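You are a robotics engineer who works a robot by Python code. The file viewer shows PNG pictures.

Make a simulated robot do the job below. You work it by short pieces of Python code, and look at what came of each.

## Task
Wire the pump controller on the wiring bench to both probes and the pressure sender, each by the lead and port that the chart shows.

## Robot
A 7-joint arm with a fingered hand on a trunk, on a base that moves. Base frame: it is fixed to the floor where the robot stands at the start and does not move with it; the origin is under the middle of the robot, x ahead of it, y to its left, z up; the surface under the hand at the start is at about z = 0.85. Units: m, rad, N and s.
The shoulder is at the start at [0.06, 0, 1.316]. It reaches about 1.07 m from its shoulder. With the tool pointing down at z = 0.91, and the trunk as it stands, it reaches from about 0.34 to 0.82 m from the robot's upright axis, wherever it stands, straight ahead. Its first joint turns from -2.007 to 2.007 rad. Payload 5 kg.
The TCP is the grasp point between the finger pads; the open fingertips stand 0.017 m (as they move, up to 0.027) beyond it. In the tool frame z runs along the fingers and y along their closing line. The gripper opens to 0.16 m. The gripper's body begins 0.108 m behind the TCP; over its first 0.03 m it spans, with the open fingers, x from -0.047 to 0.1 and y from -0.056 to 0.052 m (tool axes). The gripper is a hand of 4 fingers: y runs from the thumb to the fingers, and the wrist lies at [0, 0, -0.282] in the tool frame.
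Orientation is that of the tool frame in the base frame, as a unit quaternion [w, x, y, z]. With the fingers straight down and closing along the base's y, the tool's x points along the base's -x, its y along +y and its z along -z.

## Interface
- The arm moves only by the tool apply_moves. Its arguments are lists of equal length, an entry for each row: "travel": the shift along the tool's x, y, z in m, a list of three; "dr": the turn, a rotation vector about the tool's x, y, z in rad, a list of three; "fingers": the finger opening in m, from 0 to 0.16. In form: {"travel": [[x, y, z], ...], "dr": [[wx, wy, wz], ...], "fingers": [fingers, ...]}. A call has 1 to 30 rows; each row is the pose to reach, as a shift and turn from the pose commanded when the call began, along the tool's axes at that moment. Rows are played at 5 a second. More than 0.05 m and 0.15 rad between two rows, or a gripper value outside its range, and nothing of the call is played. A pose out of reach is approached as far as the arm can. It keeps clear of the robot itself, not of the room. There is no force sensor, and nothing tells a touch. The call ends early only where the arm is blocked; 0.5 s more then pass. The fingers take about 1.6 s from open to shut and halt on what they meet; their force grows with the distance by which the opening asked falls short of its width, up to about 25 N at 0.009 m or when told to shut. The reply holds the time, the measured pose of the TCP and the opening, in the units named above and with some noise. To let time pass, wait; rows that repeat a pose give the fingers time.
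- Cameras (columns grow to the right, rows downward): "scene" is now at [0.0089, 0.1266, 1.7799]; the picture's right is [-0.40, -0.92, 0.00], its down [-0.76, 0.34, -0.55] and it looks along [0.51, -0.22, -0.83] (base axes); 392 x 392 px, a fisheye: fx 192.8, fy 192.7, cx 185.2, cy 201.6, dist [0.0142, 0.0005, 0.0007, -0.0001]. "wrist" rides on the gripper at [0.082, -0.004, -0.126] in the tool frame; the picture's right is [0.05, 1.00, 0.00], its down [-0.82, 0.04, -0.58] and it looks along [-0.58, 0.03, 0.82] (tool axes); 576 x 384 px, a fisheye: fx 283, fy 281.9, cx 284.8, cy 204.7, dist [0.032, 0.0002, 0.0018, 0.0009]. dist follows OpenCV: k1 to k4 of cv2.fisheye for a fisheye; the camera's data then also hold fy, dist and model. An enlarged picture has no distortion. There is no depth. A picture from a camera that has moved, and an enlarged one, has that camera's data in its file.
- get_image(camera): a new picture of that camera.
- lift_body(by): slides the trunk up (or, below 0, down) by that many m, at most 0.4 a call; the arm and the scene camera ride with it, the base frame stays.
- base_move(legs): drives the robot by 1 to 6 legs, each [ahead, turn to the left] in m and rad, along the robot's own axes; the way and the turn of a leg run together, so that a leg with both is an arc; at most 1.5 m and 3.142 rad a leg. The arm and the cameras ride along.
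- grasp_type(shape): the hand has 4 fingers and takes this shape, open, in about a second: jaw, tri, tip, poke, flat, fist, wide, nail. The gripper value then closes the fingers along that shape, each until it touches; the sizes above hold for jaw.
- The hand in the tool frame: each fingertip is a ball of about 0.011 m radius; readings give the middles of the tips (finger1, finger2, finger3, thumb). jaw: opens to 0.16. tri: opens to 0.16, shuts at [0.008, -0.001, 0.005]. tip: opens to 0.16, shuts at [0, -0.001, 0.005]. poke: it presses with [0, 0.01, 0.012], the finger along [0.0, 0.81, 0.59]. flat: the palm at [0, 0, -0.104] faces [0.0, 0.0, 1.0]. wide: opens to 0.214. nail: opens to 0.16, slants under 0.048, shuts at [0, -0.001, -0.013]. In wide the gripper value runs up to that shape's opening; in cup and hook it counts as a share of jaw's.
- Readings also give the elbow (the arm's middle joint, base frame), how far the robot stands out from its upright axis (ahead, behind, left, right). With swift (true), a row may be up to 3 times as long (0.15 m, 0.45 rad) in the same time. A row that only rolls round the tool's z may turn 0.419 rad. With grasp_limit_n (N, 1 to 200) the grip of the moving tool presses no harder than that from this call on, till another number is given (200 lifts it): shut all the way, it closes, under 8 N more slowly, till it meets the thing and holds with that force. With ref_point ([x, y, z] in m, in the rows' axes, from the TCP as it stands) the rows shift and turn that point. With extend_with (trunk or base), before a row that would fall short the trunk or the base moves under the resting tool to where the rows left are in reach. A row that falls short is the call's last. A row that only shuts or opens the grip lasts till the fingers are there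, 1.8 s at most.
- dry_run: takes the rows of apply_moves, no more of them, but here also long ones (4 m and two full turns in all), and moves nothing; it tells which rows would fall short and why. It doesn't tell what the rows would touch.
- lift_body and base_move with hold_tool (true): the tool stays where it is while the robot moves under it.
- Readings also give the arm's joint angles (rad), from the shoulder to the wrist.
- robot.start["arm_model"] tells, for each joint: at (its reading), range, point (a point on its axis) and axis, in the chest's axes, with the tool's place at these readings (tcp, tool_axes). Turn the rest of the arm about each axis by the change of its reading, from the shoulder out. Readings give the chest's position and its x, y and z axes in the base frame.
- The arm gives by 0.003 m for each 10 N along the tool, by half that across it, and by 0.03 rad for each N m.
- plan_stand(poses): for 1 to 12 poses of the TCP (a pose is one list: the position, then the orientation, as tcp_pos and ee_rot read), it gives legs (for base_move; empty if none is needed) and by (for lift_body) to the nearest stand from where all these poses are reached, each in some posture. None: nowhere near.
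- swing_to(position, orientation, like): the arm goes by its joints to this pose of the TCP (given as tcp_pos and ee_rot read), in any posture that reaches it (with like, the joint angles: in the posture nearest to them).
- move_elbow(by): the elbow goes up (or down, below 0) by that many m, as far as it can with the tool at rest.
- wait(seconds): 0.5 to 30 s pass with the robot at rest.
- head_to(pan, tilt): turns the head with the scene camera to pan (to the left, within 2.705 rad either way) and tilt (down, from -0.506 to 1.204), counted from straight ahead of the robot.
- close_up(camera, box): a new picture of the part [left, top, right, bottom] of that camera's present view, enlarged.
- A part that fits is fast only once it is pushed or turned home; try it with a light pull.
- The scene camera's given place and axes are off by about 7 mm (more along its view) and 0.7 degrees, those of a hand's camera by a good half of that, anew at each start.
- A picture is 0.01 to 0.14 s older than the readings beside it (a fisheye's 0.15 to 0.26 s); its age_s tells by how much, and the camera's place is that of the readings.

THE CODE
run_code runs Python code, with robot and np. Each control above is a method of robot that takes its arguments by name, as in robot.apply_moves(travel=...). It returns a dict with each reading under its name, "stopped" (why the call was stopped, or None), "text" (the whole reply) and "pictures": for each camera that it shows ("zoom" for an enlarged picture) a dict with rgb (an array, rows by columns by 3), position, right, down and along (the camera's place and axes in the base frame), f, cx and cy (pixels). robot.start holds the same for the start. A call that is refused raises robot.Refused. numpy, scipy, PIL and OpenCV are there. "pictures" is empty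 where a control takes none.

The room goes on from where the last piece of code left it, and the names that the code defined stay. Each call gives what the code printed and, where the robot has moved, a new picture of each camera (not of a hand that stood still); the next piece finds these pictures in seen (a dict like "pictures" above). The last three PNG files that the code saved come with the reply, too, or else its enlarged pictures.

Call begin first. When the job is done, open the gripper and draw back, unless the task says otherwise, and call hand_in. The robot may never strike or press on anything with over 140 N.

Request:
begin()

```text
The code runs in /workdir/runs/start0.
time_s: 0.0
tcp_pos: [0.372, 0.3971, 1.2351]
ee_rot: [0.0, 0.0, 1.0, 0.001]
width: 0.1601
shape: jaw
fingertips: [[0.03, 0.0903, 0.0068], [0.0, 0.0906, 0.0069], [-0.0296, 0.0903, 0.0072], [0.0005, -0.0917, 0.0034]]
joint angles: [-0.351, 0.339, 0.667, 1.808, -0.586, 1.264, -0.82]
elbow: [0.2016, 0.0764, 1.6715]
trunk travel left (down, up): [-0.925, 0.065]
robot x, y, heading: [0.0049, -0.0008, -0.002]
stands out: [0.439, 0.302, 0.5, 0.345]
chest position: [0.0003, 0.0009, 1.316]
chest axes: [[1.0, 0.0, 0.0], [0.0, 1.0, -0.0002], [0.0, 0.0002, 1.0]]
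head pan, tilt: [-0.415, 0.983]
at 0 s; pictures: scene, wrist
```

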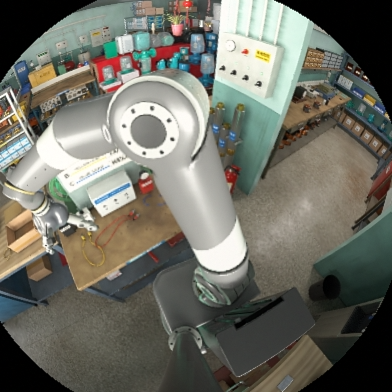

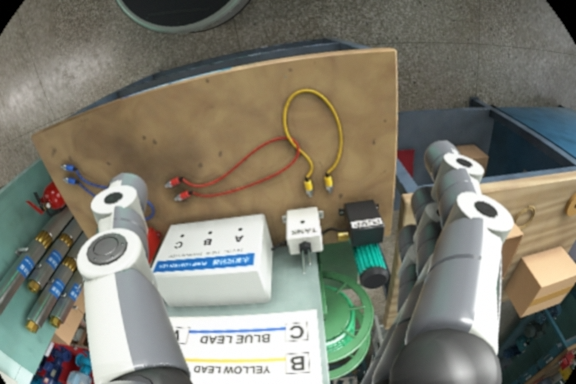

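```python
import json
print(robot.start.keys())
for k,v in robot.start.items():
    if k not in ('pictures','text'):
        print(k, v)
for c,p in robot.start['pictures'].items():
    print(c, {k:(v if k!='rgb' else v.shape) for k,v in p.items()})
r=robot.close_up(camera='wrist', box=[140,180,420,384])
r=robot.close_up(camera='wrist', box=[30,60,420,260])
r=robot.close_up(camera='scene', box=[30,130,180,280])
```

```text
dict_keys(['stopped', 'text', 'time_s', 'tcp_pos', 'ee_rot', 'width', 'shape', 'fingertips', 'joint angles', 'elbow', 'trunk travel left (down, up)', 'robot x, y, heading', 'stands out', 'chest position', 'chest axes', 'head pan, tilt', 'pictures', 'arm_model'])
stopped None
time_s 0.0
tcp_pos [0.372, 0.3971, 1.2351]
ee_rot [0.0, 0.0, 1.0, 0.001]
width 0.1601
shape jaw
fingertips [[0.03, 0.0903, 0.0068], [0.0, 0.0906, 0.0069], [-0.0296, 0.0903, 0.0072], [0.0005, -0.0917, 0.0034]]
joint angles [-0.351, 0.339, 0.667, 1.808, -0.586, 1.264, -0.82]
elbow [0.2016, 0.0764, 1.6715]
trunk travel left (down, up) [-0.925, 0.065]
robot x, y, heading [0.0049, -0.0008, -0.002]
stands out [0.439, 0.302, 0.5, 0.345]
chest position [0.0003, 0.0009, 1.316]
chest axes [[1.0, 0.0, 0.0], [0.0, 1.0, -0.0002], [0.0, 0.0002, 1.0]]
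head pan, tilt [-0.415, 0.983]
arm_model {'at': [-0.34994, 0.3379, 0.66672, 1.80886, -0.58591, 1.26432, -0.82013], 'range': [[-1.95477, 1.95477], [-0.31416, 2.70526], [-2.56563, 2.56563], [0.03491, 2.56563], [-2.86234, 2.86234], [-2.86234, 2.86234], [-3.00197, 3.00197]], 'point': [[0.06, -0.0002, -0.0999], [0.06, -0.0002, 0.0001], [0.0961, 0.0129, 0.1096], [0.1996, 0.0767, 0.3548], [0.2661, 0.1876, 0.3288], [0.3723, 0.3974, 0.2017], [0.3723, 0.3975, 0.1317]], 'axis': [[0.0, 0.0002, -1.0], [-0.3429, 0.9394, 0.0002], [0.3114, 0.1135, 0.9435], [-0.8175, 0.5382, 0.2051], [0.3974, 0.7848, -0.4755], [-0.5907, 0.6337, -0.4995], [0.0, 0.0011, -1.0]], 'slides': [False, False, False, False, False, False, False], 'tcp': [0.3723, 0.3977, -0.0801], 'tool_axes': [[-1.0, 0.0, 0.0], [0.0, 1.0, 0.0011], [0.0, 0.0011, -1.0]]}
scene {'position': array([0.0089, 0.1266, 1.7799]), 'right': array([-4.036e-01, -9.150e-01,  2.000e-04]), 'down': array([-0.7614,  0.3357, -0.5546]), 'along': array([ 0.5073, -0.2239, -0.8321]), 'f': 192.8, 'cx': 185.2, 'cy': 201.6, 'fy': 192.7, 'dist': array([ 0.0142,  0.0005,  0.0007, -0.0001]), 'model': 'fisheye', 'age_s': 0.186, 'rgb': (392, 392, 3)}
wrist {'position': array([0.2906, 0.3945, 1.3602]), 'right': array([-0.0516,  0.9987, -0.001 ]), 'down': array([0.8152, 0.0427, 0.5776]), 'along': array([ 0.5768,  0.029 , -0.8164]), 'f': 283.0, 'cx': 284.8, 'cy': 204.7, 'fy': 281.9, 'dist': array([0.032 , 0.0002, 0.0018, 0.0009]), 'model': 'fisheye', 'age_s': 0.228, 'rgb': (384, 576, 3)}
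at 0 s; pictures: 002_zoom.png, 003_zoom.png, 004_zoom.png
```

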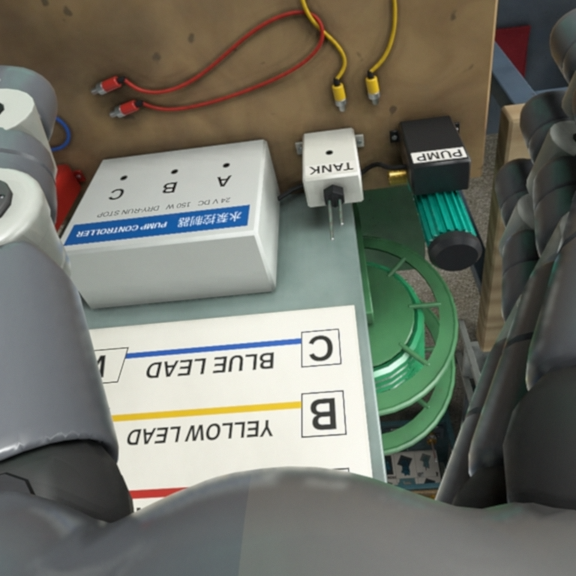

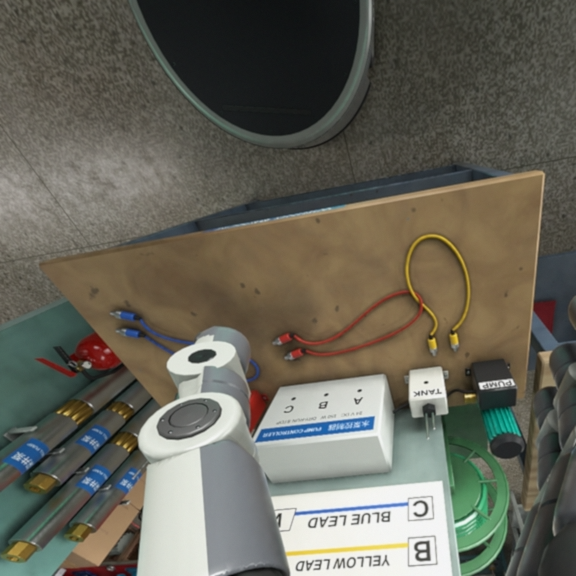

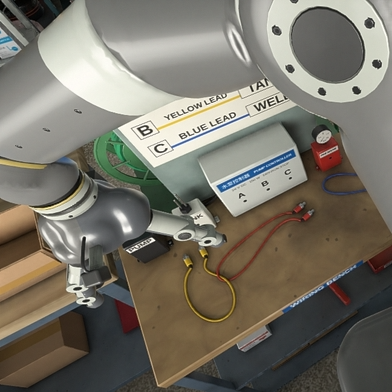

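```python
import cv2, time
from PIL import Image
from scipy.spatial.transform import Rotation as Rot
np.set_printoptions(precision=4, suppress=True, linewidth=160)
def q2R(q): return Rot.from_quat([q[1],q[2],q[3],q[0]]).as_matrix()
def R2q(R):
    x,y,z,w=Rot.from_matrix(R).as_quat(); return [w,x,y,z]
def camR(p): return np.stack([p['right'],p['down'],p['along']],1)
def ray(p,u,v):
    fy=p.get('fy',p['f'])
    x=(u-p['cx'])/p['f']; y=(v-p['cy'])/fy
    if p.get('model')=='fisheye':
        td=np.hypot(x,y); k=p['dist']; t=td
        for i in range(20):
            t=td/(1+k[0]*t**2+k[1]*t**4+k[2]*t**6+k[3]*t**8)
        d=np.array([np.sin(t)*x/max(td,1e-9),np.sin(t)*y/max(td,1e-9),np.cos(t)])
    else:
        d=np.array([x,y,1.]); d/=np.linalg.norm(d)
    return camR(p)@d
def proj(p,X):
    d=np.linalg.solve(camR(p),(np.array(X,float)-p['position']))
    fy=p.get('fy',p['f'])
    if p.get('model')=='fisheye':
        r=np.hypot(d[0],d[1]); t=np.arctan2(r,d[2]); k=p['dist']
        td=t*(1+k[0]*t**2+k[1]*t**4+k[2]*t**6+k[3]*t**8)
        return np.array([p['cx']+p['f']*td*d[0]/max(r,1e-9),p['cy']+fy*td*d[1]/max(r,1e-9)])
    return np.array([p['cx']+p['f']*d[0]/d[2],p['cy']+fy*d[1]/d[2]])
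def onz(p,u,v,z):
    d=ray(p,u,v); return p['position']+d*(z-p['position'][2])/d[2]
def tri(obs):
    A=np.zeros((3,3)); b=np.zeros(3)
    for p,u,v in obs:
        d=ray(p,u,v); M=np.eye(3)-np.outer(d,d); A+=M; b+=M@p['position']
    X=np.linalg.solve(A,b)
    return X,[np.round(proj(p,X)-np.array([u,v]),1) for p,u,v in obs]
W0=robot.start['pictures']['wrist']; S0=robot.start['pictures']['scene']
for n,(u,v) in dict(yel1=(309,187),yel2=(329,184),red1=(173,183),red2=(183,196),blue1=(68,168),blue2=(72,181),cornerL=(396,49),cornerR=(33,135),tank=(305,221),A=(240,231),C=(180,236),backL=(390,232)).items():
    print(n,onz(W0,u,v,0.85))
print(r['pictures']['zoom'].keys(), {k:v for k,v in r['pictures']['zoom'].items() if k!='rgb'})
import os; print(os.listdir('.'))
```

```text
yel1 [0.6023 0.4615 0.85  ]
yel2 [0.5924 0.5033 0.85  ]
red1 [0.6054 0.1642 0.85  ]
red2 [0.639  0.1827 0.85  ]
blue1 [ 0.5687 -0.1215  0.85  ]
blue2 [ 0.6061 -0.1232  0.85  ]
cornerL [0.303  0.5913 0.85  ]
cornerR [ 0.475  -0.2095  0.85  ]
tank [0.6948 0.4616 0.85  ]
A [0.7339 0.3096 0.85  ]
C [0.7618 0.1537 0.85  ]
backL [0.7208 0.6784 0.85  ]
dict_keys(['position', 'right', 'down', 'along', 'f', 'cx', 'cy', 'age_s', 'rgb']) {'position': array([0.0089, 0.1266, 1.7799]), 'right': array([-0.4036, -0.915 ,  0.0002]), 'down': array([-0.7614,  0.3357, -0.5546]), 'along': array([ 0.5073, -0.2239, -0.8321]), 'f': 363.8, 'cx': 401.7, 'cy': 185.8, 'age_s': 0.186}
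['now.json', '.link', '.new', '.mark', '.shown', 'printed.txt', 'pics']
at 0 s; pictures: none, as the robot has not moved
```

```python
S={'last':robot.start}
def upd(r):
    S['last']=r
    return r
def pose():
    r=S['last']; return np.array(r['tcp_pos']),q2R(r['ee_rot'])
def rows_to(p0,R0,wps,step=0.04,astep=0.12):
    T=[];D=[];F=[]
    pp,RR,ff=p0,R0,None
    for (p,R,f) in wps:
        p=np.array(p,float)
        rv=Rot.from_matrix(RR.T@R).as_rotvec()
        n=max(1,int(np.ceil(max(np.linalg.norm(p-pp)/step,np.linalg.norm(rv)/astep)-1e-9)))
        for i in range(1,n+1):
            pi=pp+(p-pp)*i/n; Ri=RR@Rot.from_rotvec(rv*i/n).as_matrix()
            T.append((R0.T@(pi-p0)).tolist()); D.append(Rot.from_matrix(R0.T@Ri).as_rotvec().tolist()); F.append(float(f))
        pp,RR=p,R
    return T,D,F
S['cmd']=pose(); S['f']=0.16
def sync(): S['cmd']=pose()
def brief(r):
    p=np.array(r['tcp_pos']); R=q2R(r['ee_rot']); pc,Rc=S['cmd']
    print('t',r['time_s'],'pos',p,'err(mm)',np.round((p-pc)*1000,1),'rot err',np.round(Rot.from_matrix(R@Rc.T).as_rotvec(),3),'w',r['width'],'stopped',r['stopped'])
def path(wps,step=0.04,astep=0.12,quiet=False,**kw):
    p0,R0=S['cmd']
    w2=[];pp,RR,ff=p0,R0,S['f']
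    for w in wps:
        w=list(w)+[None]*(3-len(w))
        pp=pp if w[0] is None else np.array(w[0],float); RR=RR if w[1] is None else w[1]; ff=ff if w[2] is None else w[2]
        w2.append((pp,RR,ff))
    T,D,F=rows_to(p0,R0,w2,step,astep)
    P=[(p0+R0@np.array(t),R0@Rot.from_rotvec(d).as_matrix(),f) for t,d,f in zip(T,D,F)]
    for i in range(0,len(P),30):
        ch=P[i:i+30]; p0,R0=S['cmd']
        r=upd(robot.apply_moves(travel=[(R0.T@(p-p0)).tolist() for p,R,f in ch],dr=[Rot.from_matrix(R0.T@R).as_rotvec().tolist() for p,R,f in ch],fingers=[f for p,R,f in ch],**kw))
        S['cmd']=(ch[-1][0],ch[-1][1]); S['f']=ch[-1][2]
        if r['stopped']:
            brief(r); print(r['text']); sync(); return r
    if not quiet: brief(r)
    return r
def go(p=None,R=None,f=None,**kw): return path([(p,R,f)],**kw)
def Rz(a): return Rot.from_rotvec([0,0,a]).as_matrix()
RD=np.array([[-1.,0,0],[0,1,0],[0,0,-1]])
def dry(wps,**kw):
    p0,R0=S['cmd']
    T=[(R0.T@(np.array(p)-p0)).tolist() for p,R in wps]; D=[Rot.from_matrix(R0.T@R).as_rotvec().tolist() for p,R in wps]
    r=robot.dry_run(travel=T,dr=D,fingers=[S['f']]*len(T),**kw); return r['text']
def zoom(cam,box):
    return robot.close_up(camera=cam,box=[int(b) for b in box])['pictures']['zoom']
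def save(p,name,scale=1,rot=False):
    a=p['rgb'] if isinstance(p,dict) else p
    im=Image.fromarray(np.asarray(a).astype(np.uint8))
    if scale!=1: im=im.resize((int(im.width*scale),int(im.height*scale)),Image.LANCZOS)
    if rot: im=im.rotate(180)
    im.save(name)
r=go([0.42,0.12,1.24],Rz(0.21)@RD)
print(r['text'])
r=upd(robot.head_to(pan=0.15,tilt=0.85))
```

```text
t 2.1 pos [0.4203 0.1188 1.2388] err(mm) [ 0.3 -1.2 -1.2] rot err [ 0.002 -0.002 -0.002] w 0.1601 stopped None
time_s: 2.1
tcp_pos: [0.4203, 0.1188, 1.2388]
ee_rot: [0.001, -0.104, 0.995, 0.001]
width: 0.1601
shape: jaw
fingertips: [[0.03, 0.0894, 0.006], [0.0, 0.0907, 0.0064], [-0.0297, 0.0898, 0.0059], [0.0005, -0.0917, 0.0034]]
joint angles: [0.134, -0.028, 0.447, 2.176, -0.304, 1.162, -1.789]
elbow: [0.0886, 0.0159, 1.7021]
joints allow a turn about the tool's z of: [4.712, -1.222]
trunk travel left (down, up): [-0.925, 0.065]
robot x, y, heading: [0.0049, -0.0008, -0.002]
stands out: [0.478, 0.302, 0.345, 0.345]
chest position: [0.0002, 0.0009, 1.316]
chest axes: [[1.0, 0.0, 0.0001], [0.0, 1.0, -0.0002], [-0.0001, 0.0002, 1.0]]
head pan, tilt: [-0.415, 0.983]
at 3 s; pictures: scene, wrist
```

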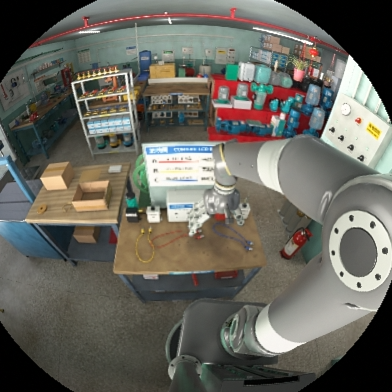

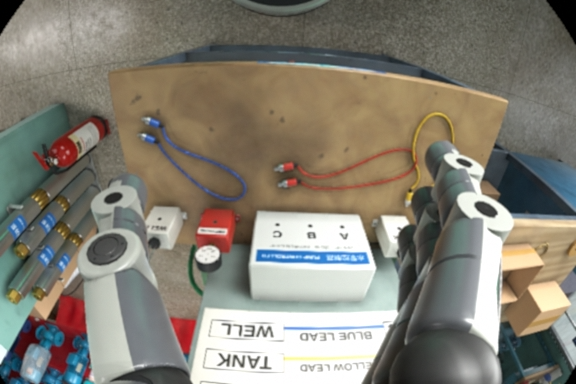

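```python
W1=seen['wrist']; S1=seen['scene']
z1=zoom('scene',[135,135,235,235])
z2=zoom('wrist',[130,170,290,300])
z3=zoom('wrist',[230,150,420,310])
save(z1,'a.png',2); save(z2,'b.png',1.5,True); save(z3,'c.png',1.5,True)
```

```text
at 3 s; pictures: a.png, b.png, c.png
```

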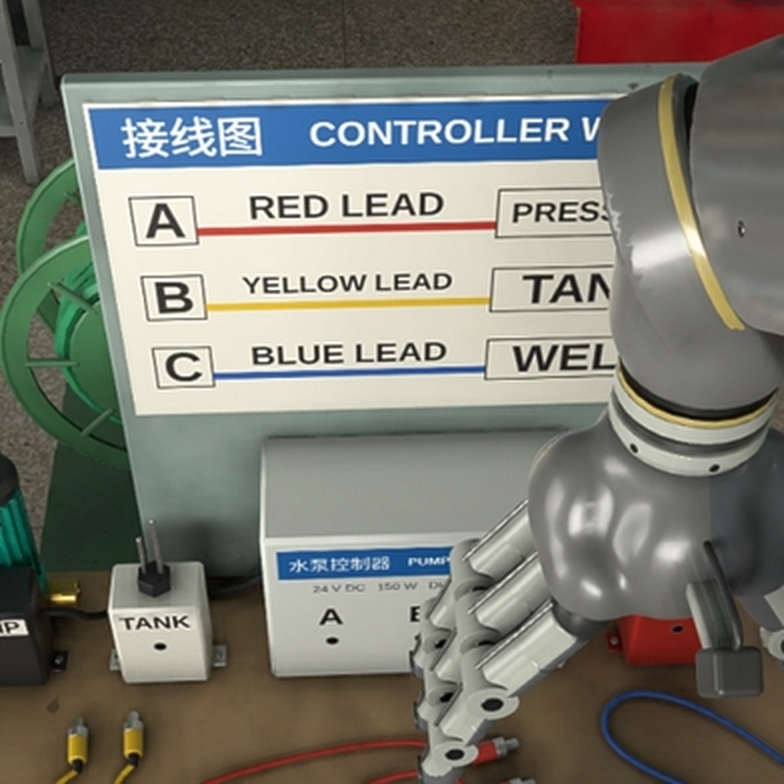

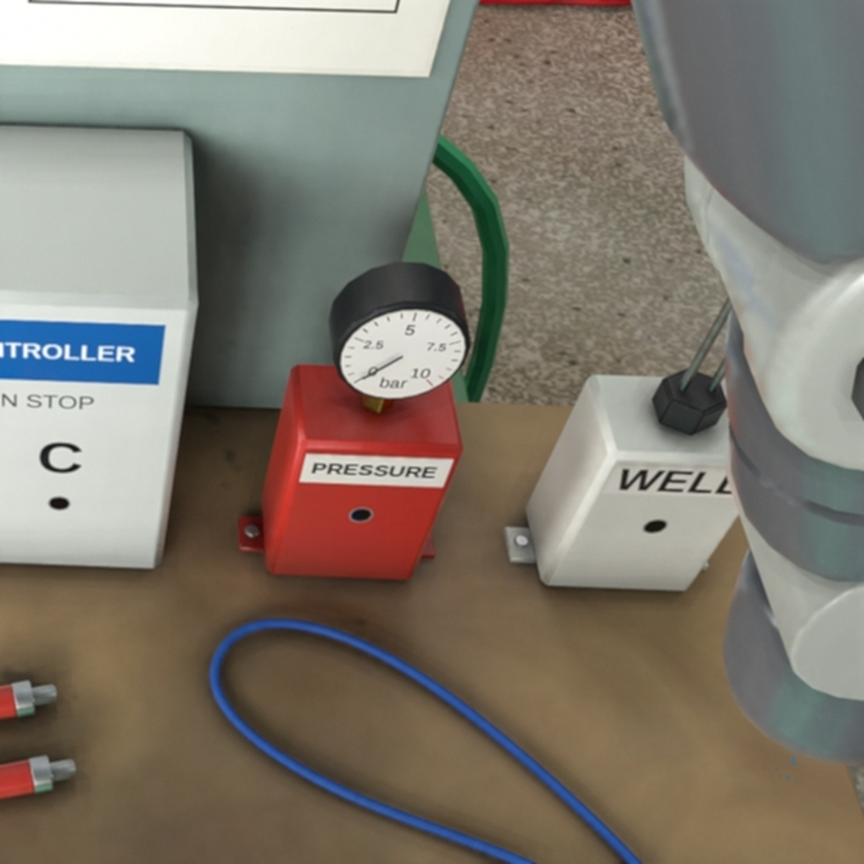

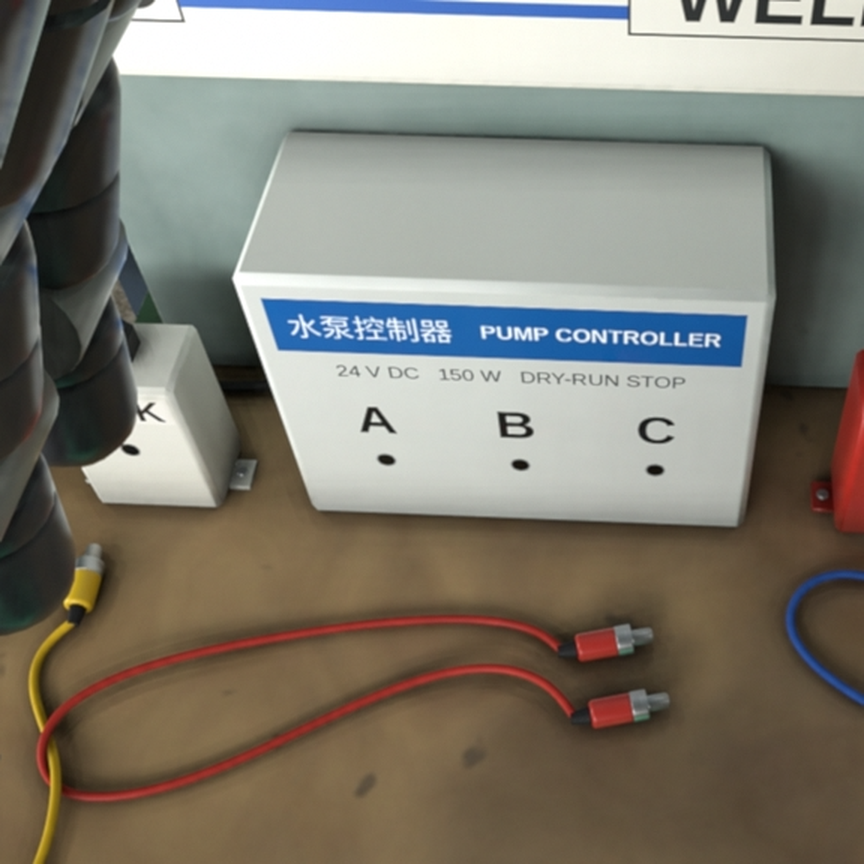

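```python
def zr(z,u,v,sc=1.5,rot=True):
    h,w=z['rgb'].shape[:2]
    uu=(u+0.5)/sc-0.5; vv=(v+0.5)/sc-0.5
    if rot: uu=w-1-uu; vv=h-1-vv
    return (z,uu,vv)
print({k:v for k,v in z3.items() if k!='rgb'}, z3['rgb'].shape)
for n,o in dict(A=[(W0,240.5,231),zr(z3,386,460)],B=[(W0,210,233.5),zr(z3,520,465)],C=[(W0,180,235.5),zr(z3,655,470)],T=[(W0,305,221),zr(z3,130,450)],red1=[(W0,165,185),zr(z3,667,700)],topL=[(W0,272,249),zr(z3,236,277)]).items():
    print(n,tri(o))
r=go([0.47,0.25,1.08],Rz(0.21)@RD)
```

```text
{'position': array([0.3409, 0.1   , 1.3648]), 'right': array([-0.2571,  0.9664, -0.0001]), 'down': array([0.7894, 0.2101, 0.5768]), 'along': array([ 0.5574,  0.1482, -0.8169]), 'f': 775.3, 'cx': 158.4, 'cy': 206.6, 'age_s': 0.234} (576, 576, 3)
A (array([0.6846, 0.3193, 0.9026]), [array([-0.1, -1.3]), array([-0.1,  3.5])])
B (array([0.698 , 0.2509, 0.9024]), [array([-0.1, -0.8]), array([-0.1,  2.2])])
C (array([0.7062, 0.1815, 0.9082]), [array([-0. , -0.1]), array([-0. ,  0.3])])
T (array([0.6597, 0.4558, 0.8938]), [array([-0. , -0.2]), array([-0.1,  0.4])])
red1 (array([0.6049, 0.1491, 0.8607]), [array([0. , 0.2]), array([-0.1, -0.5])])
topL (array([0.6933, 0.3893, 0.9745]), [array([-0.3,  9.3]), array([  3.1, -25.8])])
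t 5.2 pos [0.4696 0.251  1.0809] err(mm) [-0.4  1.   0.9] rot err [ 0.    -0.    -0.002] w 0.1601 stopped None
at 5 s; pictures: scene, wrist
```

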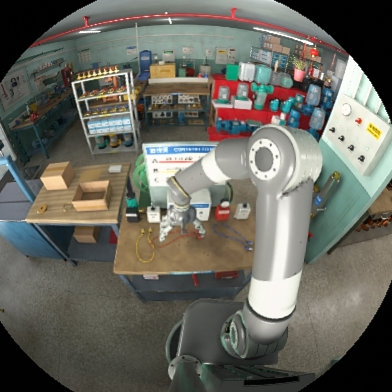

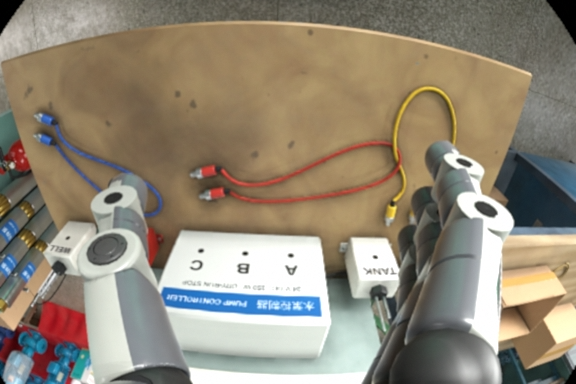

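```python
W2=seen['wrist']
z1=zoom('wrist',[170,145,250,225])
z2=zoom('wrist',[350,120,460,230])
z3=zoom('wrist',[180,200,310,300])
save(z1,'a.png',1.5,True); save(z2,'b.png',1.5,True); save(z3,'c.png',1.5,True)
```

```text
at 5 s; pictures: a.png, b.png, c.png
```

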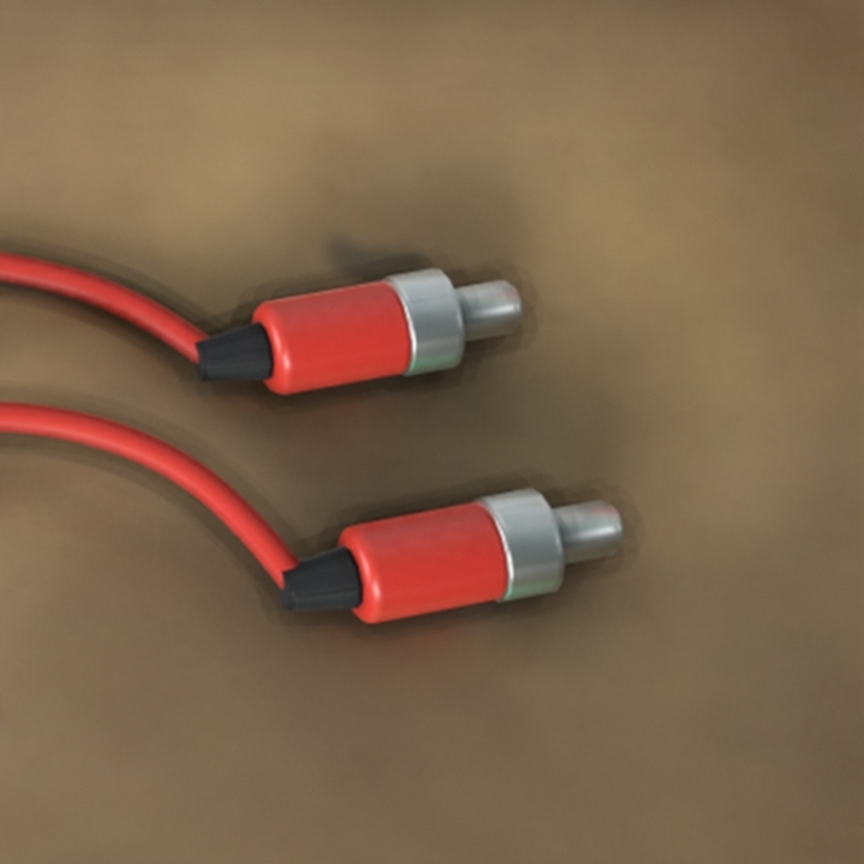

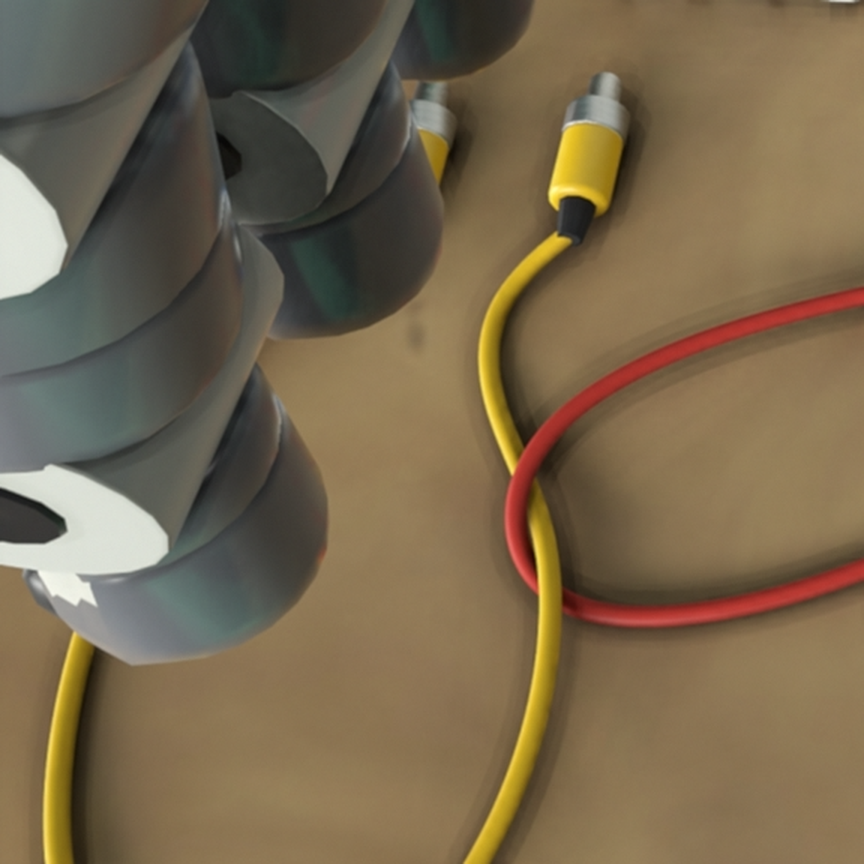

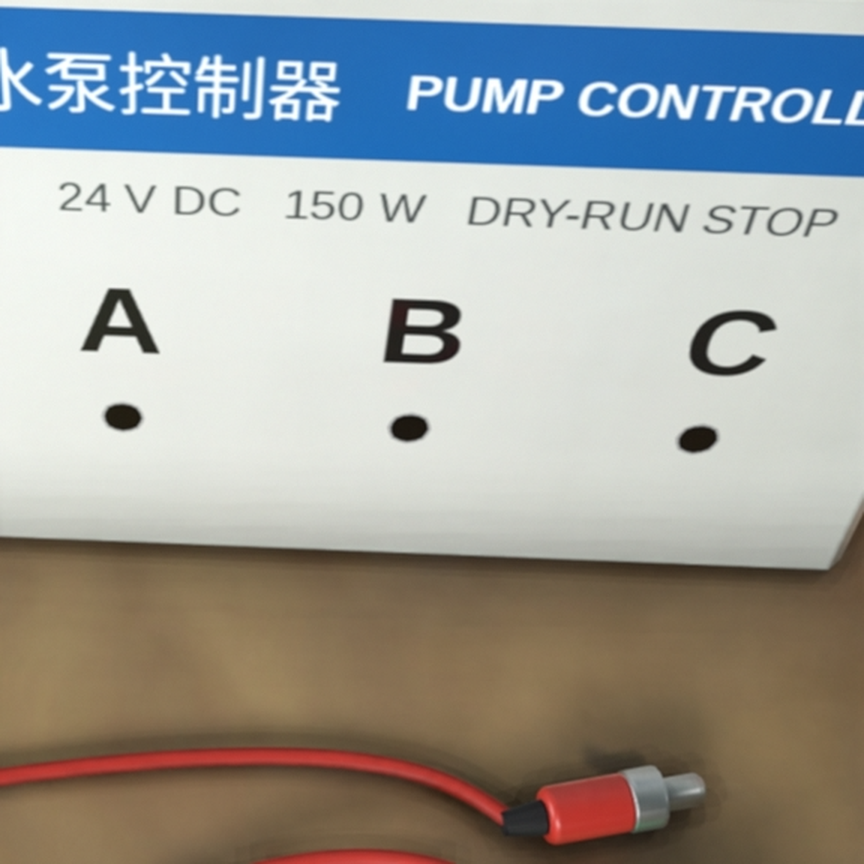

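```python
r=go([0.45,0.25,1.12],Rz(0.21)@RD)
for sh in ['tri','tip','nail']:
    r=upd(robot.grasp_type(shape=sh)); S['f']=0.16
    print(sh,'open',r['width'],r['fingertips'])
    for f in [0.048,0.03,0.016]:
        r=go(f=f,quiet=True); print(sh,f,r['width'],r['fingertips'])
    pw=robot.get_image(camera='wrist')['pictures']['wrist']
    zs=zoom('scene',[150,170,220,240])
    a=np.zeros((392,576+392,3),np.uint8); a[:384,:576]=pw['rgb']; a[:,576:]=zs['rgb']
    save(a,sh+'.png')
```

```text
t 6.1 pos [0.4498 0.2511 1.1184] err(mm) [-0.2  1.1 -1.6] rot err [ 0.002 -0.004 -0.002] w 0.1601 stopped None
tri open 0.1601 [[0.03, 0.0894, 0.006], [0.0, 0.0907, 0.0064], [-0.0298, 0.1216, -0.0116], [-0.0004, -0.093, 0.0037]]
tri 0.048 0.0465 [[0.0298, 0.0335, 0.0056], [-0.0001, 0.0325, 0.007], [-0.0306, 0.1216, -0.0126], [0.0006, -0.037, 0.0038]]
tri 0.03 0.0306 [[0.0302, 0.0233, 0.0053], [0.0002, 0.0241, 0.0058], [-0.0304, 0.1196, -0.0087], [0.0002, -0.0243, 0.0035]]
tri 0.016 0.0159 [[0.03, 0.0178, 0.0055], [0.0001, 0.0182, 0.0058], [-0.0302, 0.1244, -0.0133], [0.0003, -0.0215, 0.0043]]
tip open 0.1601 [[0.0305, 0.1215, -0.0112], [0.0001, 0.0898, 0.0073], [-0.0302, 0.1244, -0.0133], [0.0003, -0.0902, 0.0055]]
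tip 0.048 0.0479 [[0.0292, 0.1254, -0.0153], [-0.0004, 0.0344, 0.0058], [-0.0303, 0.119, -0.01], [0.0006, -0.0368, 0.0042]]
tip 0.03 0.0297 [[0.0292, 0.1254, -0.0153], [0.0001, 0.0243, 0.0068], [-0.03, 0.1232, -0.0141], [-0.0004, -0.0271, 0.0036]]
tip 0.016 0.0177 [[0.0301, 0.121, -0.0122], [0.0004, 0.0179, 0.0066], [-0.0302, 0.1217, -0.0124], [0.0007, -0.0218, 0.0031]]
nail open 0.1589 [[0.0302, 0.1253, -0.0142], [0.0003, 0.0888, 0.0066], [-0.0297, 0.1259, -0.0156], [-0.0006, -0.0895, 0.0059]]
nail 0.048 0.0481 [[0.0302, 0.1209, -0.0107], [0.0002, 0.0333, -0.0117], [-0.0297, 0.1259, -0.0156], [0.0003, -0.0369, -0.0123]]
nail 0.03 0.0273 [[0.0298, 0.1243, -0.0128], [0.0, 0.0234, -0.013], [-0.0297, 0.1259, -0.0156], [0.0004, -0.0271, -0.0139]]
nail 0.016 0.0146 [[0.0307, 0.1232, -0.0132], [0.0, 0.0181, -0.0123], [-0.0306, 0.1225, -0.0119], [-0.0003, -0.0201, -0.0138]]
at 25 s; pictures: scene, wrist, tri.png, tip.png, nail.png
```

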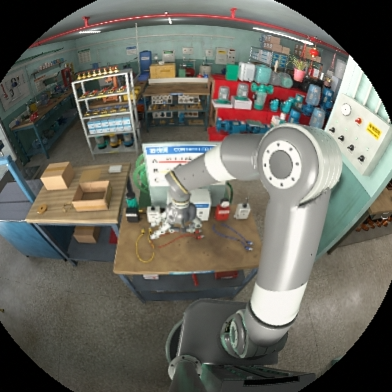

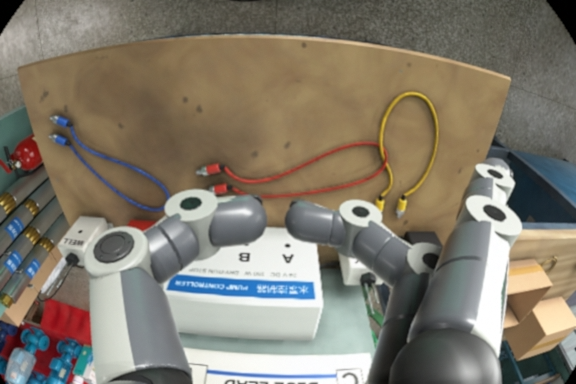

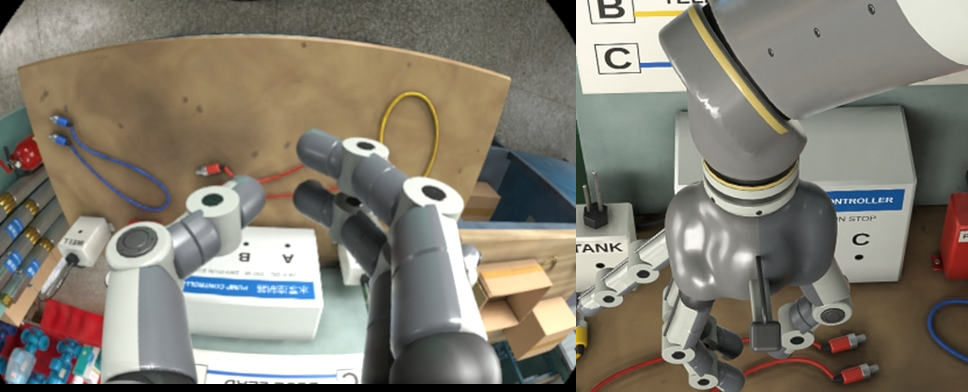

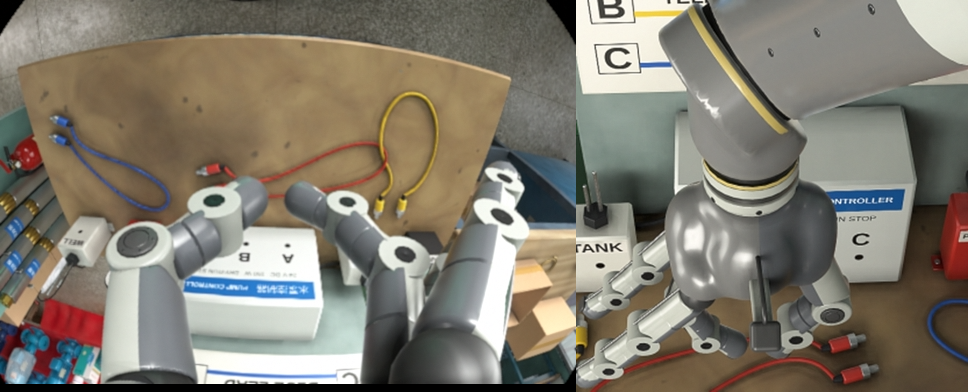

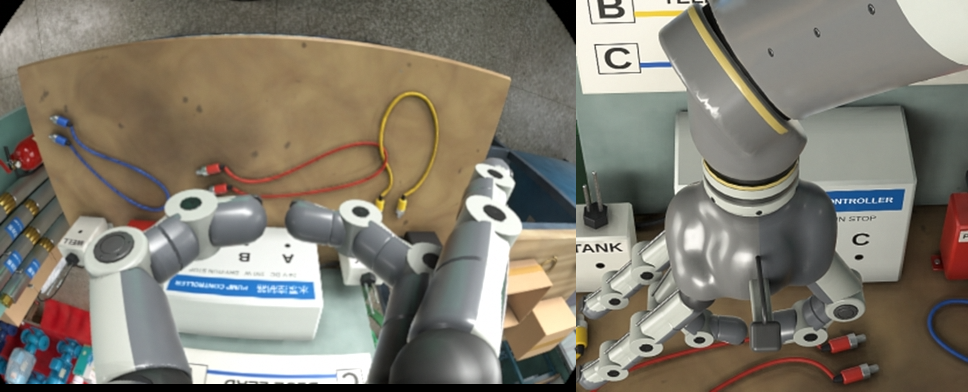

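```python
z1=zoom('wrist',[200,130,360,290]); save(z1,'a.png',1.3)
r=upd(robot.grasp_type(shape='tip')); S['f']=0.16
r=go(f=0.016); print(r['fingertips'])
z2=zoom('wrist',[200,130,360,290]); save(z2,'b.png',1.3)
```

```text
t 28.6 pos [0.4495 0.2512 1.1186] err(mm) [-0.5  1.2 -1.4] rot err [ 0.    -0.002 -0.002] w 0.0148 stopped None
[[0.0304, 0.1219, -0.0115], [-0.0012, 0.0131, 0.0052], [-0.03, 0.1203, -0.0102], [-0.0001, -0.0178, 0.0035]]
at 29 s; pictures: scene, wrist, a.png, b.png
```

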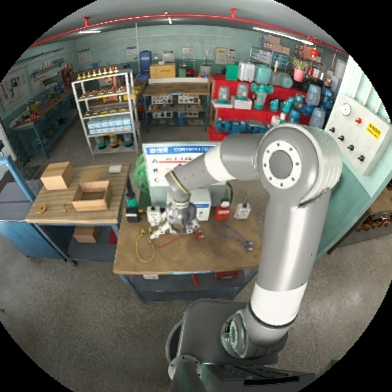

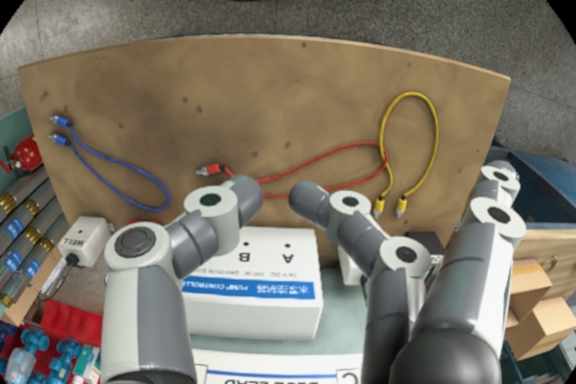

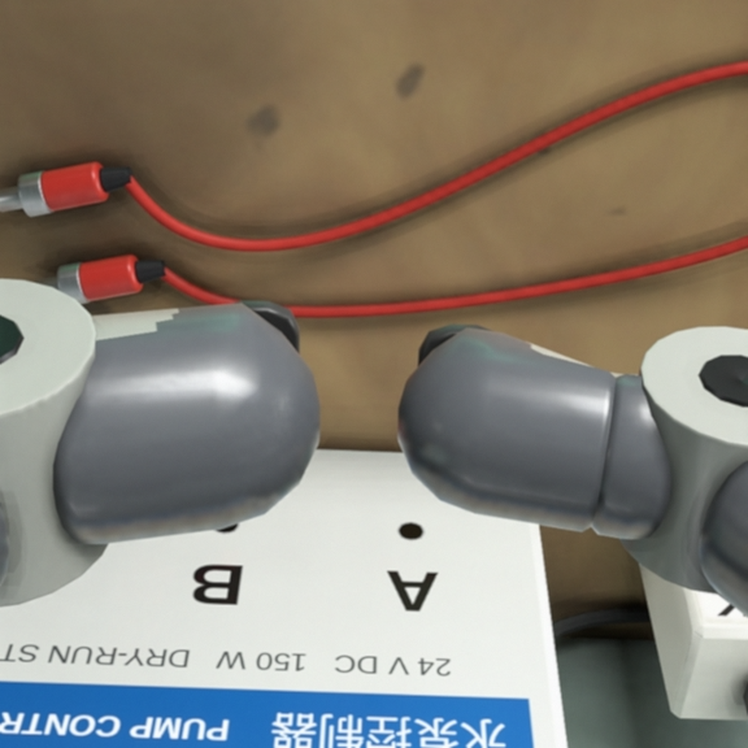

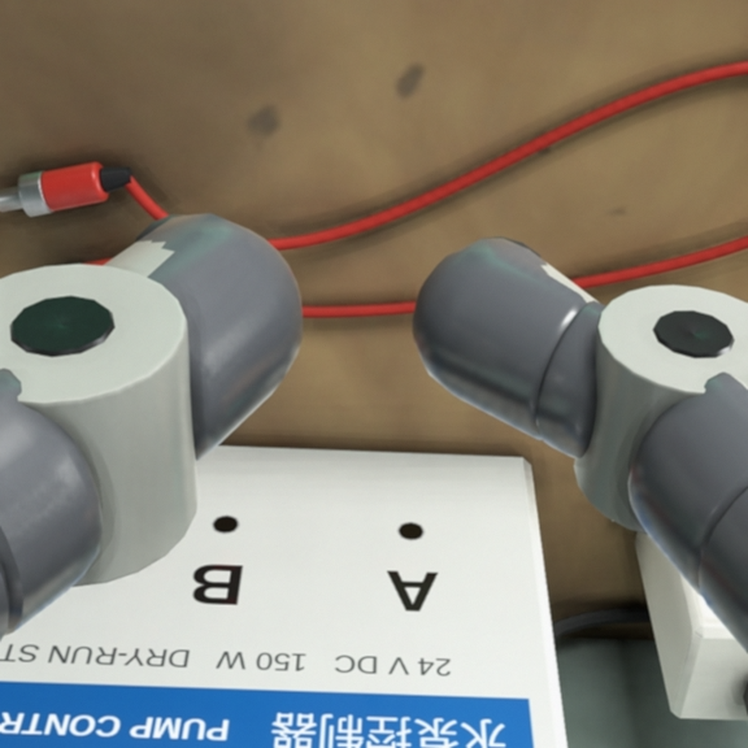

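```python
from scipy.optimize import least_squares
AM=robot.start['arm_model']
AT=np.array(AM['at']); RG=np.array(AM['range']); PT=np.array(AM['point']); AX=np.array(AM['axis']); AX/=np.linalg.norm(AX,axis=1)[:,None]
TC=np.array(AM['tcp']); TA=np.array(AM['tool_axes']).T
def fk(q,chest=None,allp=False):
    if chest is None: chest=(np.array(S['last']['chest position']),np.array(S['last']['chest axes']).T)
    R=np.eye(3); t=np.zeros(3); pts=[]
    for i in range(7):
        pts.append(R@PT[i]+t)
        Ri=Rot.from_rotvec(AX[i]*(q[i]-AT[i])).as_matrix()
        t=t+R@(PT[i]-Ri@PT[i]); R=R@Ri
    c,C=chest
    if allp: return [c+C@p for p in pts]
    return c+C@(R@TC+t), C@R@TA
print(fk(S['last']['joint angles']),pose())
def ik(p,R,q0,chest=None,wreg=0.02):
    mid=RG.mean(1); hw=(RG[:,1]-RG[:,0])/2
    def f(q):
        pp,RR=fk(q,chest)
        return np.r_[(pp-p)*10,Rot.from_matrix(RR@R.T).as_rotvec()*3,wreg*((q-mid)/hw)**3]
    s=least_squares(f,np.clip(q0,RG[:,0]+1e-3,RG[:,1]-1e-3),bounds=(RG[:,0],RG[:,1]))
    return s.x,np.linalg.norm(s.fun[:6])
def toolR(yaw,tilt,roll=0.):
    # camera on top; plug direction = yaw; tilt from vertical; roll>0 lifts the spare fingers
    d=np.array([np.cos(yaw),np.sin(yaw),0]); up=np.array([0,0,1.])
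    z=np.sin(tilt)*d-np.cos(tilt)*up; x=np.cos(tilt)*d+np.sin(tilt)*up; y=np.cross(z,x)
    return Rot.from_rotvec(-roll*d).as_matrix()@np.stack([x,y,z],1)
print(toolR(0,0.8,0.1))
rng=np.random.default_rng(0)
def iks(p,R,n=14,chest=None):
    out=[]
    for i in range(n):
        q,e=ik(np.array(p),R,rng.uniform(RG[:,0],RG[:,1]),chest)
        if e<0.01 and not any(np.abs(q-o).max()<0.3 for o in out): out.append(q)
    return out
for n,p,yaw in [('tank',[0.64,0.45,0.9],0.21),('B',[0.68,0.25,0.9],0.21),('well',[0.73,-0.05,0.9],0.21),('red',[0.61,0.17,0.86],-1.25),('blue',[0.57,-0.11,0.86],-1.7)]:
    print(n)
    for q in iks(p,toolR(yaw,0.87),8): print('  ',np.round(q,2),np.round(fk(q,allp=True)[3],2))
```

```text
(array([0.45  , 0.2516, 1.1188]), array([[-0.9785, -0.2065, -0.0014],
       [-0.2065,  0.9785, -0.0012],
       [ 0.0017, -0.0009, -1.    ]])) (array([0.4495, 0.2512, 1.1186]), array([[-0.9784, -0.2068,  0.002 ],
       [-0.2068,  0.9784,  0.0002],
       [-0.002 , -0.0002, -1.    ]]))
[[ 0.6967  0.      0.7174]
 [ 0.0716 -0.995  -0.0696]
 [ 0.7138  0.0998 -0.6932]]
tank
   [-1.06  1.19 -0.29  1.62 -2.39  0.51 -1.81] [0.25 0.32 1.43]
   [-0.43  1.26  0.51  1.62  1.08 -1.04  1.11] [0.4  0.18 1.4 ]
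B
   [-1.57  2.05 -1.3   1.91 -0.11 -1.01 -2.21] [0.1  0.34 1.13]
   [ 0.15  1.28  0.67  1.91  0.68 -1.09  1.05] [ 0.44 -0.03  1.4 ]
well
   [ 0.72  1.23  0.57  1.88 -0.04 -0.62  1.04] [ 0.36 -0.23  1.41]
   [-0.91  2.21 -1.42  1.88  0.38 -1.6  -2.37] [0.28 0.22 1.08]
   [-0.39  1.28 -0.67  1.88  2.32  1.17 -1.11] [0.42 0.12 1.4 ]
red
   [-0.61  1.34  0.07  1.3  -1.39  1.36 -2.46] [0.37 0.22 1.37]
   [-1.39  2.14 -1.61  1.3   0.8   1.55  2.61] [0.16 0.31 1.11]
   [-1.37  1.95 -1.36  1.3  -1.8  -1.33  0.39] [0.17 0.34 1.17]
blue
   [ 0.19  1.34  0.49  1.55  2.17 -1.63  1.81] [ 0.44 -0.05  1.37]
   [-1.09  2.15 -1.47  1.55  0.88  1.44  2.55] [0.24 0.27 1.1 ]
   [-1.05  1.97 -1.3   1.55 -1.73 -1.23  0.23] [0.27 0.29 1.16]
   [-0.18  1.25  0.02  1.55 -1.38  1.2  -2.27] [0.43 0.07 1.4 ]
at 29 s; pictures: none, as the robot has not moved
```

```python
r=upd(robot.grasp_type(shape='jaw')); S['f']=0.16
FE={'A':[0.6846,0.3193,0.9026],'B':[0.698,0.2509,0.9024],'C':[0.7062,0.1815,0.905],'T':[0.6597,0.4558,0.90]}
FE['P']=onz(*zr(z2 if False else W1,0,0,1,False),0.9)
```

```text
at 29 s; pictures: scene, wrist
```

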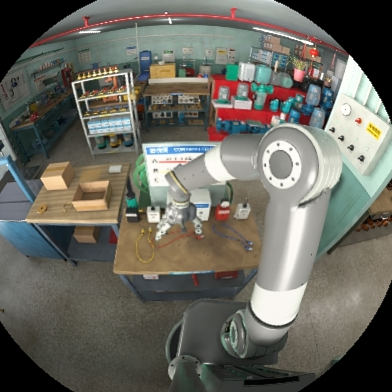

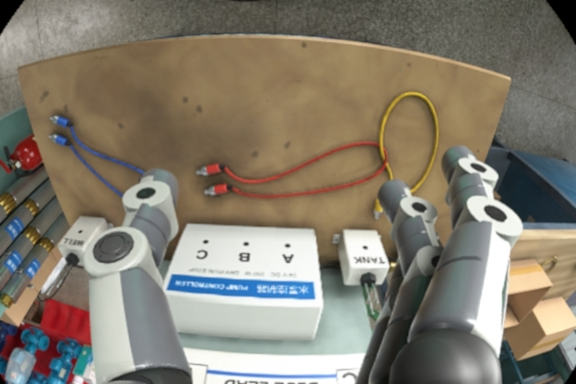

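```python
FE['P']=onz(W1,217,222,0.9); FE['W']=onz(W1,163,217,0.9)
for n,(u,v) in dict(s1=(310,32),s2=(178,94),s3=(194,104),s4=(108,124),s5=(32,97)).items(): FE[n]=onz(W2,u,v,0.85)
FE={k:np.array(v) for k,v in FE.items()}
print(FE)
def gray(a): return cv2.cvtColor(np.asarray(a).astype(np.uint8),cv2.COLOR_RGB2GRAY).astype(float)
def wz(X,half=48,cam='wrist',p=None):
    if p is None: p=robot.get_image(camera=cam)['pictures'][cam]
    u,v=proj(p,X); H,Wd=p['rgb'].shape[:2]
    if not(8<u<Wd-8 and 8<v<H-8): return None
    l=int(np.clip(u-half,0,Wd-2*half)); t=int(np.clip(v-half,0,H-2*half))
    return zoom(cam,[l,t,l+2*half,t+2*half])
def hole(z,X,rad=0.0045,win=0.014):
    # dark blob nearest to the predicted place
    c=proj(z,X); dist=np.dot(X-z['position'],z['along']); s=z['f']/dist
    g=np.asarray(z['rgb']).astype(float).max(2); g=cv2.GaussianBlur(g,(0,0),0.8)
    H,Wd=g.shape; yy,xx=np.mgrid[:H,:Wd]; m=np.hypot(xx-c[0],yy-c[1])<win*s
    if m.sum()<50: return None
    bg=np.median(g[m]); lo=np.percentile(g[m],0.7)
    if bg-lo<50: return None
    n,lab,st,ce=cv2.connectedComponentsWithStats((g<(bg+lo)/2).astype(np.uint8))
    best=None
    for i in range(1,n):
        A=st[i,4]; A0=np.pi*(rad*s)**2
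        if 0.15*A0<A<2.5*A0:
            d=np.hypot(*(ce[i]-c))
            if d<win*s and (best is None or d<best[0]): best=(d,i)
    if best is None: return None
    i=best[1]; cs=cv2.findContours((lab==i).astype(np.uint8),cv2.RETR_EXTERNAL,cv2.CHAIN_APPROX_NONE)[0][0]
    mm=cv2.moments(cs); e=cv2.fitEllipse(cs)
    return np.array([mm['m10']/mm['m00'],mm['m01']/mm['m00']]),e,s
def crop(z,c,h=50,mark=True):
    a=cv2.copyMakeBorder(np.asarray(z['rgb']).astype(np.uint8),h,h,h,h,cv2.BORDER_CONSTANT)
    x,y=int(np.clip(round(c[0]),0,z['rgb'].shape[1]-1)),int(np.clip(round(c[1]),0,z['rgb'].shape[0]-1)); a=a[y:y+2*h,x:x+2*h].copy()
    if mark: cv2.drawMarker(a,(h,h),(0,255,0),cv2.MARKER_CROSS,8,1)
    return a
OBS=[]; CR=[]
def survey(names='ABCTPW'):
    rr=robot.get_image(camera='wrist'); p=rr['pictures']['wrist']; vid=len(set(o['v'] for o in OBS)); row=[]
    for n in names:
        z=wz(FE[n],p=p); h=None if z is None else hole(z,FE[n])
        if h is None: row.append(np.zeros((100,100,3),np.uint8)); continue
        OBS.append(dict(v=vid,n=n,z={k:v for k,v in z.items() if k!='rgb'},uv=h[0],e=h[1],s=h[2],cmd=S['cmd'],q=S['last']['joint angles'])); row.append(crop(z,h[0]))
    CR.append(np.hstack(row)); return rr
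rr=survey(); print({k:v for k,v in rr.items() if k!='pictures'})
for o in OBS: print(o['n'],o['uv'],np.array(o['e'][1])/o['s']*1000,o['z']['position'],o['z']['along'],o['z']['f'])
save(np.vstack(CR),'a.png',1.5)
```

```text
{'A': array([0.6846, 0.3193, 0.9026]), 'B': array([0.698 , 0.2509, 0.9024]), 'C': array([0.7062, 0.1815, 0.905 ]), 'T': array([0.6597, 0.4558, 0.9   ]), 'P': array([0.7394, 0.0556, 0.9   ]), 'W': array([ 0.7593, -0.0665,  0.9   ]), 's1': array([0.3846, 0.2588, 0.85  ]), 's2': array([0.497 , 0.1148, 0.85  ]), 's3': array([0.5065, 0.1384, 0.85  ]), 's4': array([0.5583, 0.008 , 0.85  ]), 's5': array([ 0.5322, -0.1459,  0.85  ])}
{'stopped': None, 'text': 'taken', 'taken': ''}
A [285.2615 277.4721] [6.0283 8.8025] [0.3705 0.2303 1.245 ] [ 0.5576  0.1468 -0.817 ] 1625.8
B [300.444  282.0192] [5.9454 8.8658] [0.3705 0.2303 1.245 ] [ 0.5576  0.1468 -0.817 ] 1599.5
C [312.8984 290.0294] [5.6673 9.0934] [0.3705 0.2303 1.245 ] [ 0.5576  0.1468 -0.817 ] 1507.9
T [255.0769 268.2716] [5.7071 9.3871] [0.3705 0.2303 1.245 ] [ 0.5576  0.1468 -0.817 ] 1485.3
W [325.4148 288.1591] [ 4.5173 11.3316] [0.3705 0.2303 1.245 ] [ 0.5576  0.1468 -0.817 ] 957.8
at 29 s; pictures: a.png
```

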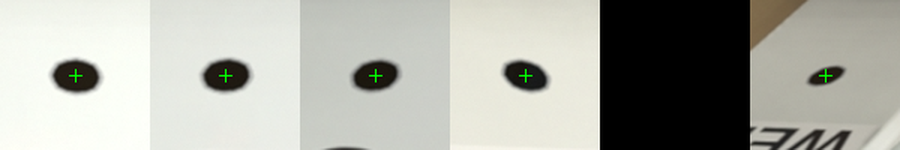

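```python
def toolB(yaw,tilt=0.,roll=0.):
    d=np.array([np.cos(yaw),np.sin(yaw),0]); up=np.array([0,0,1.])
    z=np.sin(tilt)*d-np.cos(tilt)*up; x=-np.cos(tilt)*d-np.sin(tilt)*up; y=np.cross(z,x)
    return Rot.from_rotvec(roll*d).as_matrix()@np.stack([x,y,z],1)
for p,R in [([0.52,0.40,0.99],toolB(0.1,0.2)),([0.56,0.22,0.96],toolB(0.21,0.3)),([0.58,0.02,0.96],toolB(0.3,0.3)),([0.50,0.05,1.05],toolB(-0.1,0.0)),([0.50,0.15,1.0],toolB(0.6,0.0))]:
    r=go(p,R); 
    if r['stopped']: break
    upd(robot.wait(seconds=0.5)); survey(); print(S['last']['joint angles'],S['last']['chest position'])
save(np.vstack(CR),'a.png',1.3)
```

```text
t 31.3 pos [0.5203 0.4013 0.9896] err(mm) [ 0.3  1.3 -0.4] rot err [-0.004 -0.001  0.   ] w 0.1598 stopped None
[-0.604, 0.805, 0.225, 1.717, -0.735, 0.63, -0.602] [0.0004, 0.0011, 1.316]
t 33.4 pos [0.5611 0.2232 0.9602] err(mm) [1.1 3.2 0.2] rot err [ 0.002  0.006 -0.001] w 0.1598 stopped None
[-0.417, 0.723, 0.042, 2.039, -0.845, 0.152, -0.583] [0.0004, 0.0008, 1.316]
t 35.6 pos [0.5821 0.0206 0.9633] err(mm) [2.1 0.6 3.3] rot err [-0.003  0.001  0.   ] w 0.1598 stopped None
[0.251, 0.707, 0.278, 2.122, -1.03, 0.105, -0.969] [0.0004, 0.0011, 1.316]
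t 37.5 pos [0.5005 0.0504 1.0507] err(mm) [0.5 0.4 0.7] rot err [ 0.    -0.     0.002] w 0.1598 stopped None
[0.422, 0.532, 0.618, 2.136, -0.71, 0.726, -1.096] [-0.0008, -0.0009, 1.3154]
t 39.6 pos [0.5019 0.1505 1.001 ] err(mm) [1.9 0.5 1. ] rot err [-0.006 -0.002  0.003] w 0.1598 stopped None
[0.23, 0.716, 0.66, 2.068, -0.96, 0.717, -1.384] [0.0001, -0.0003, 1.3149]
at 40 s; pictures: scene, wrist, a.png
```

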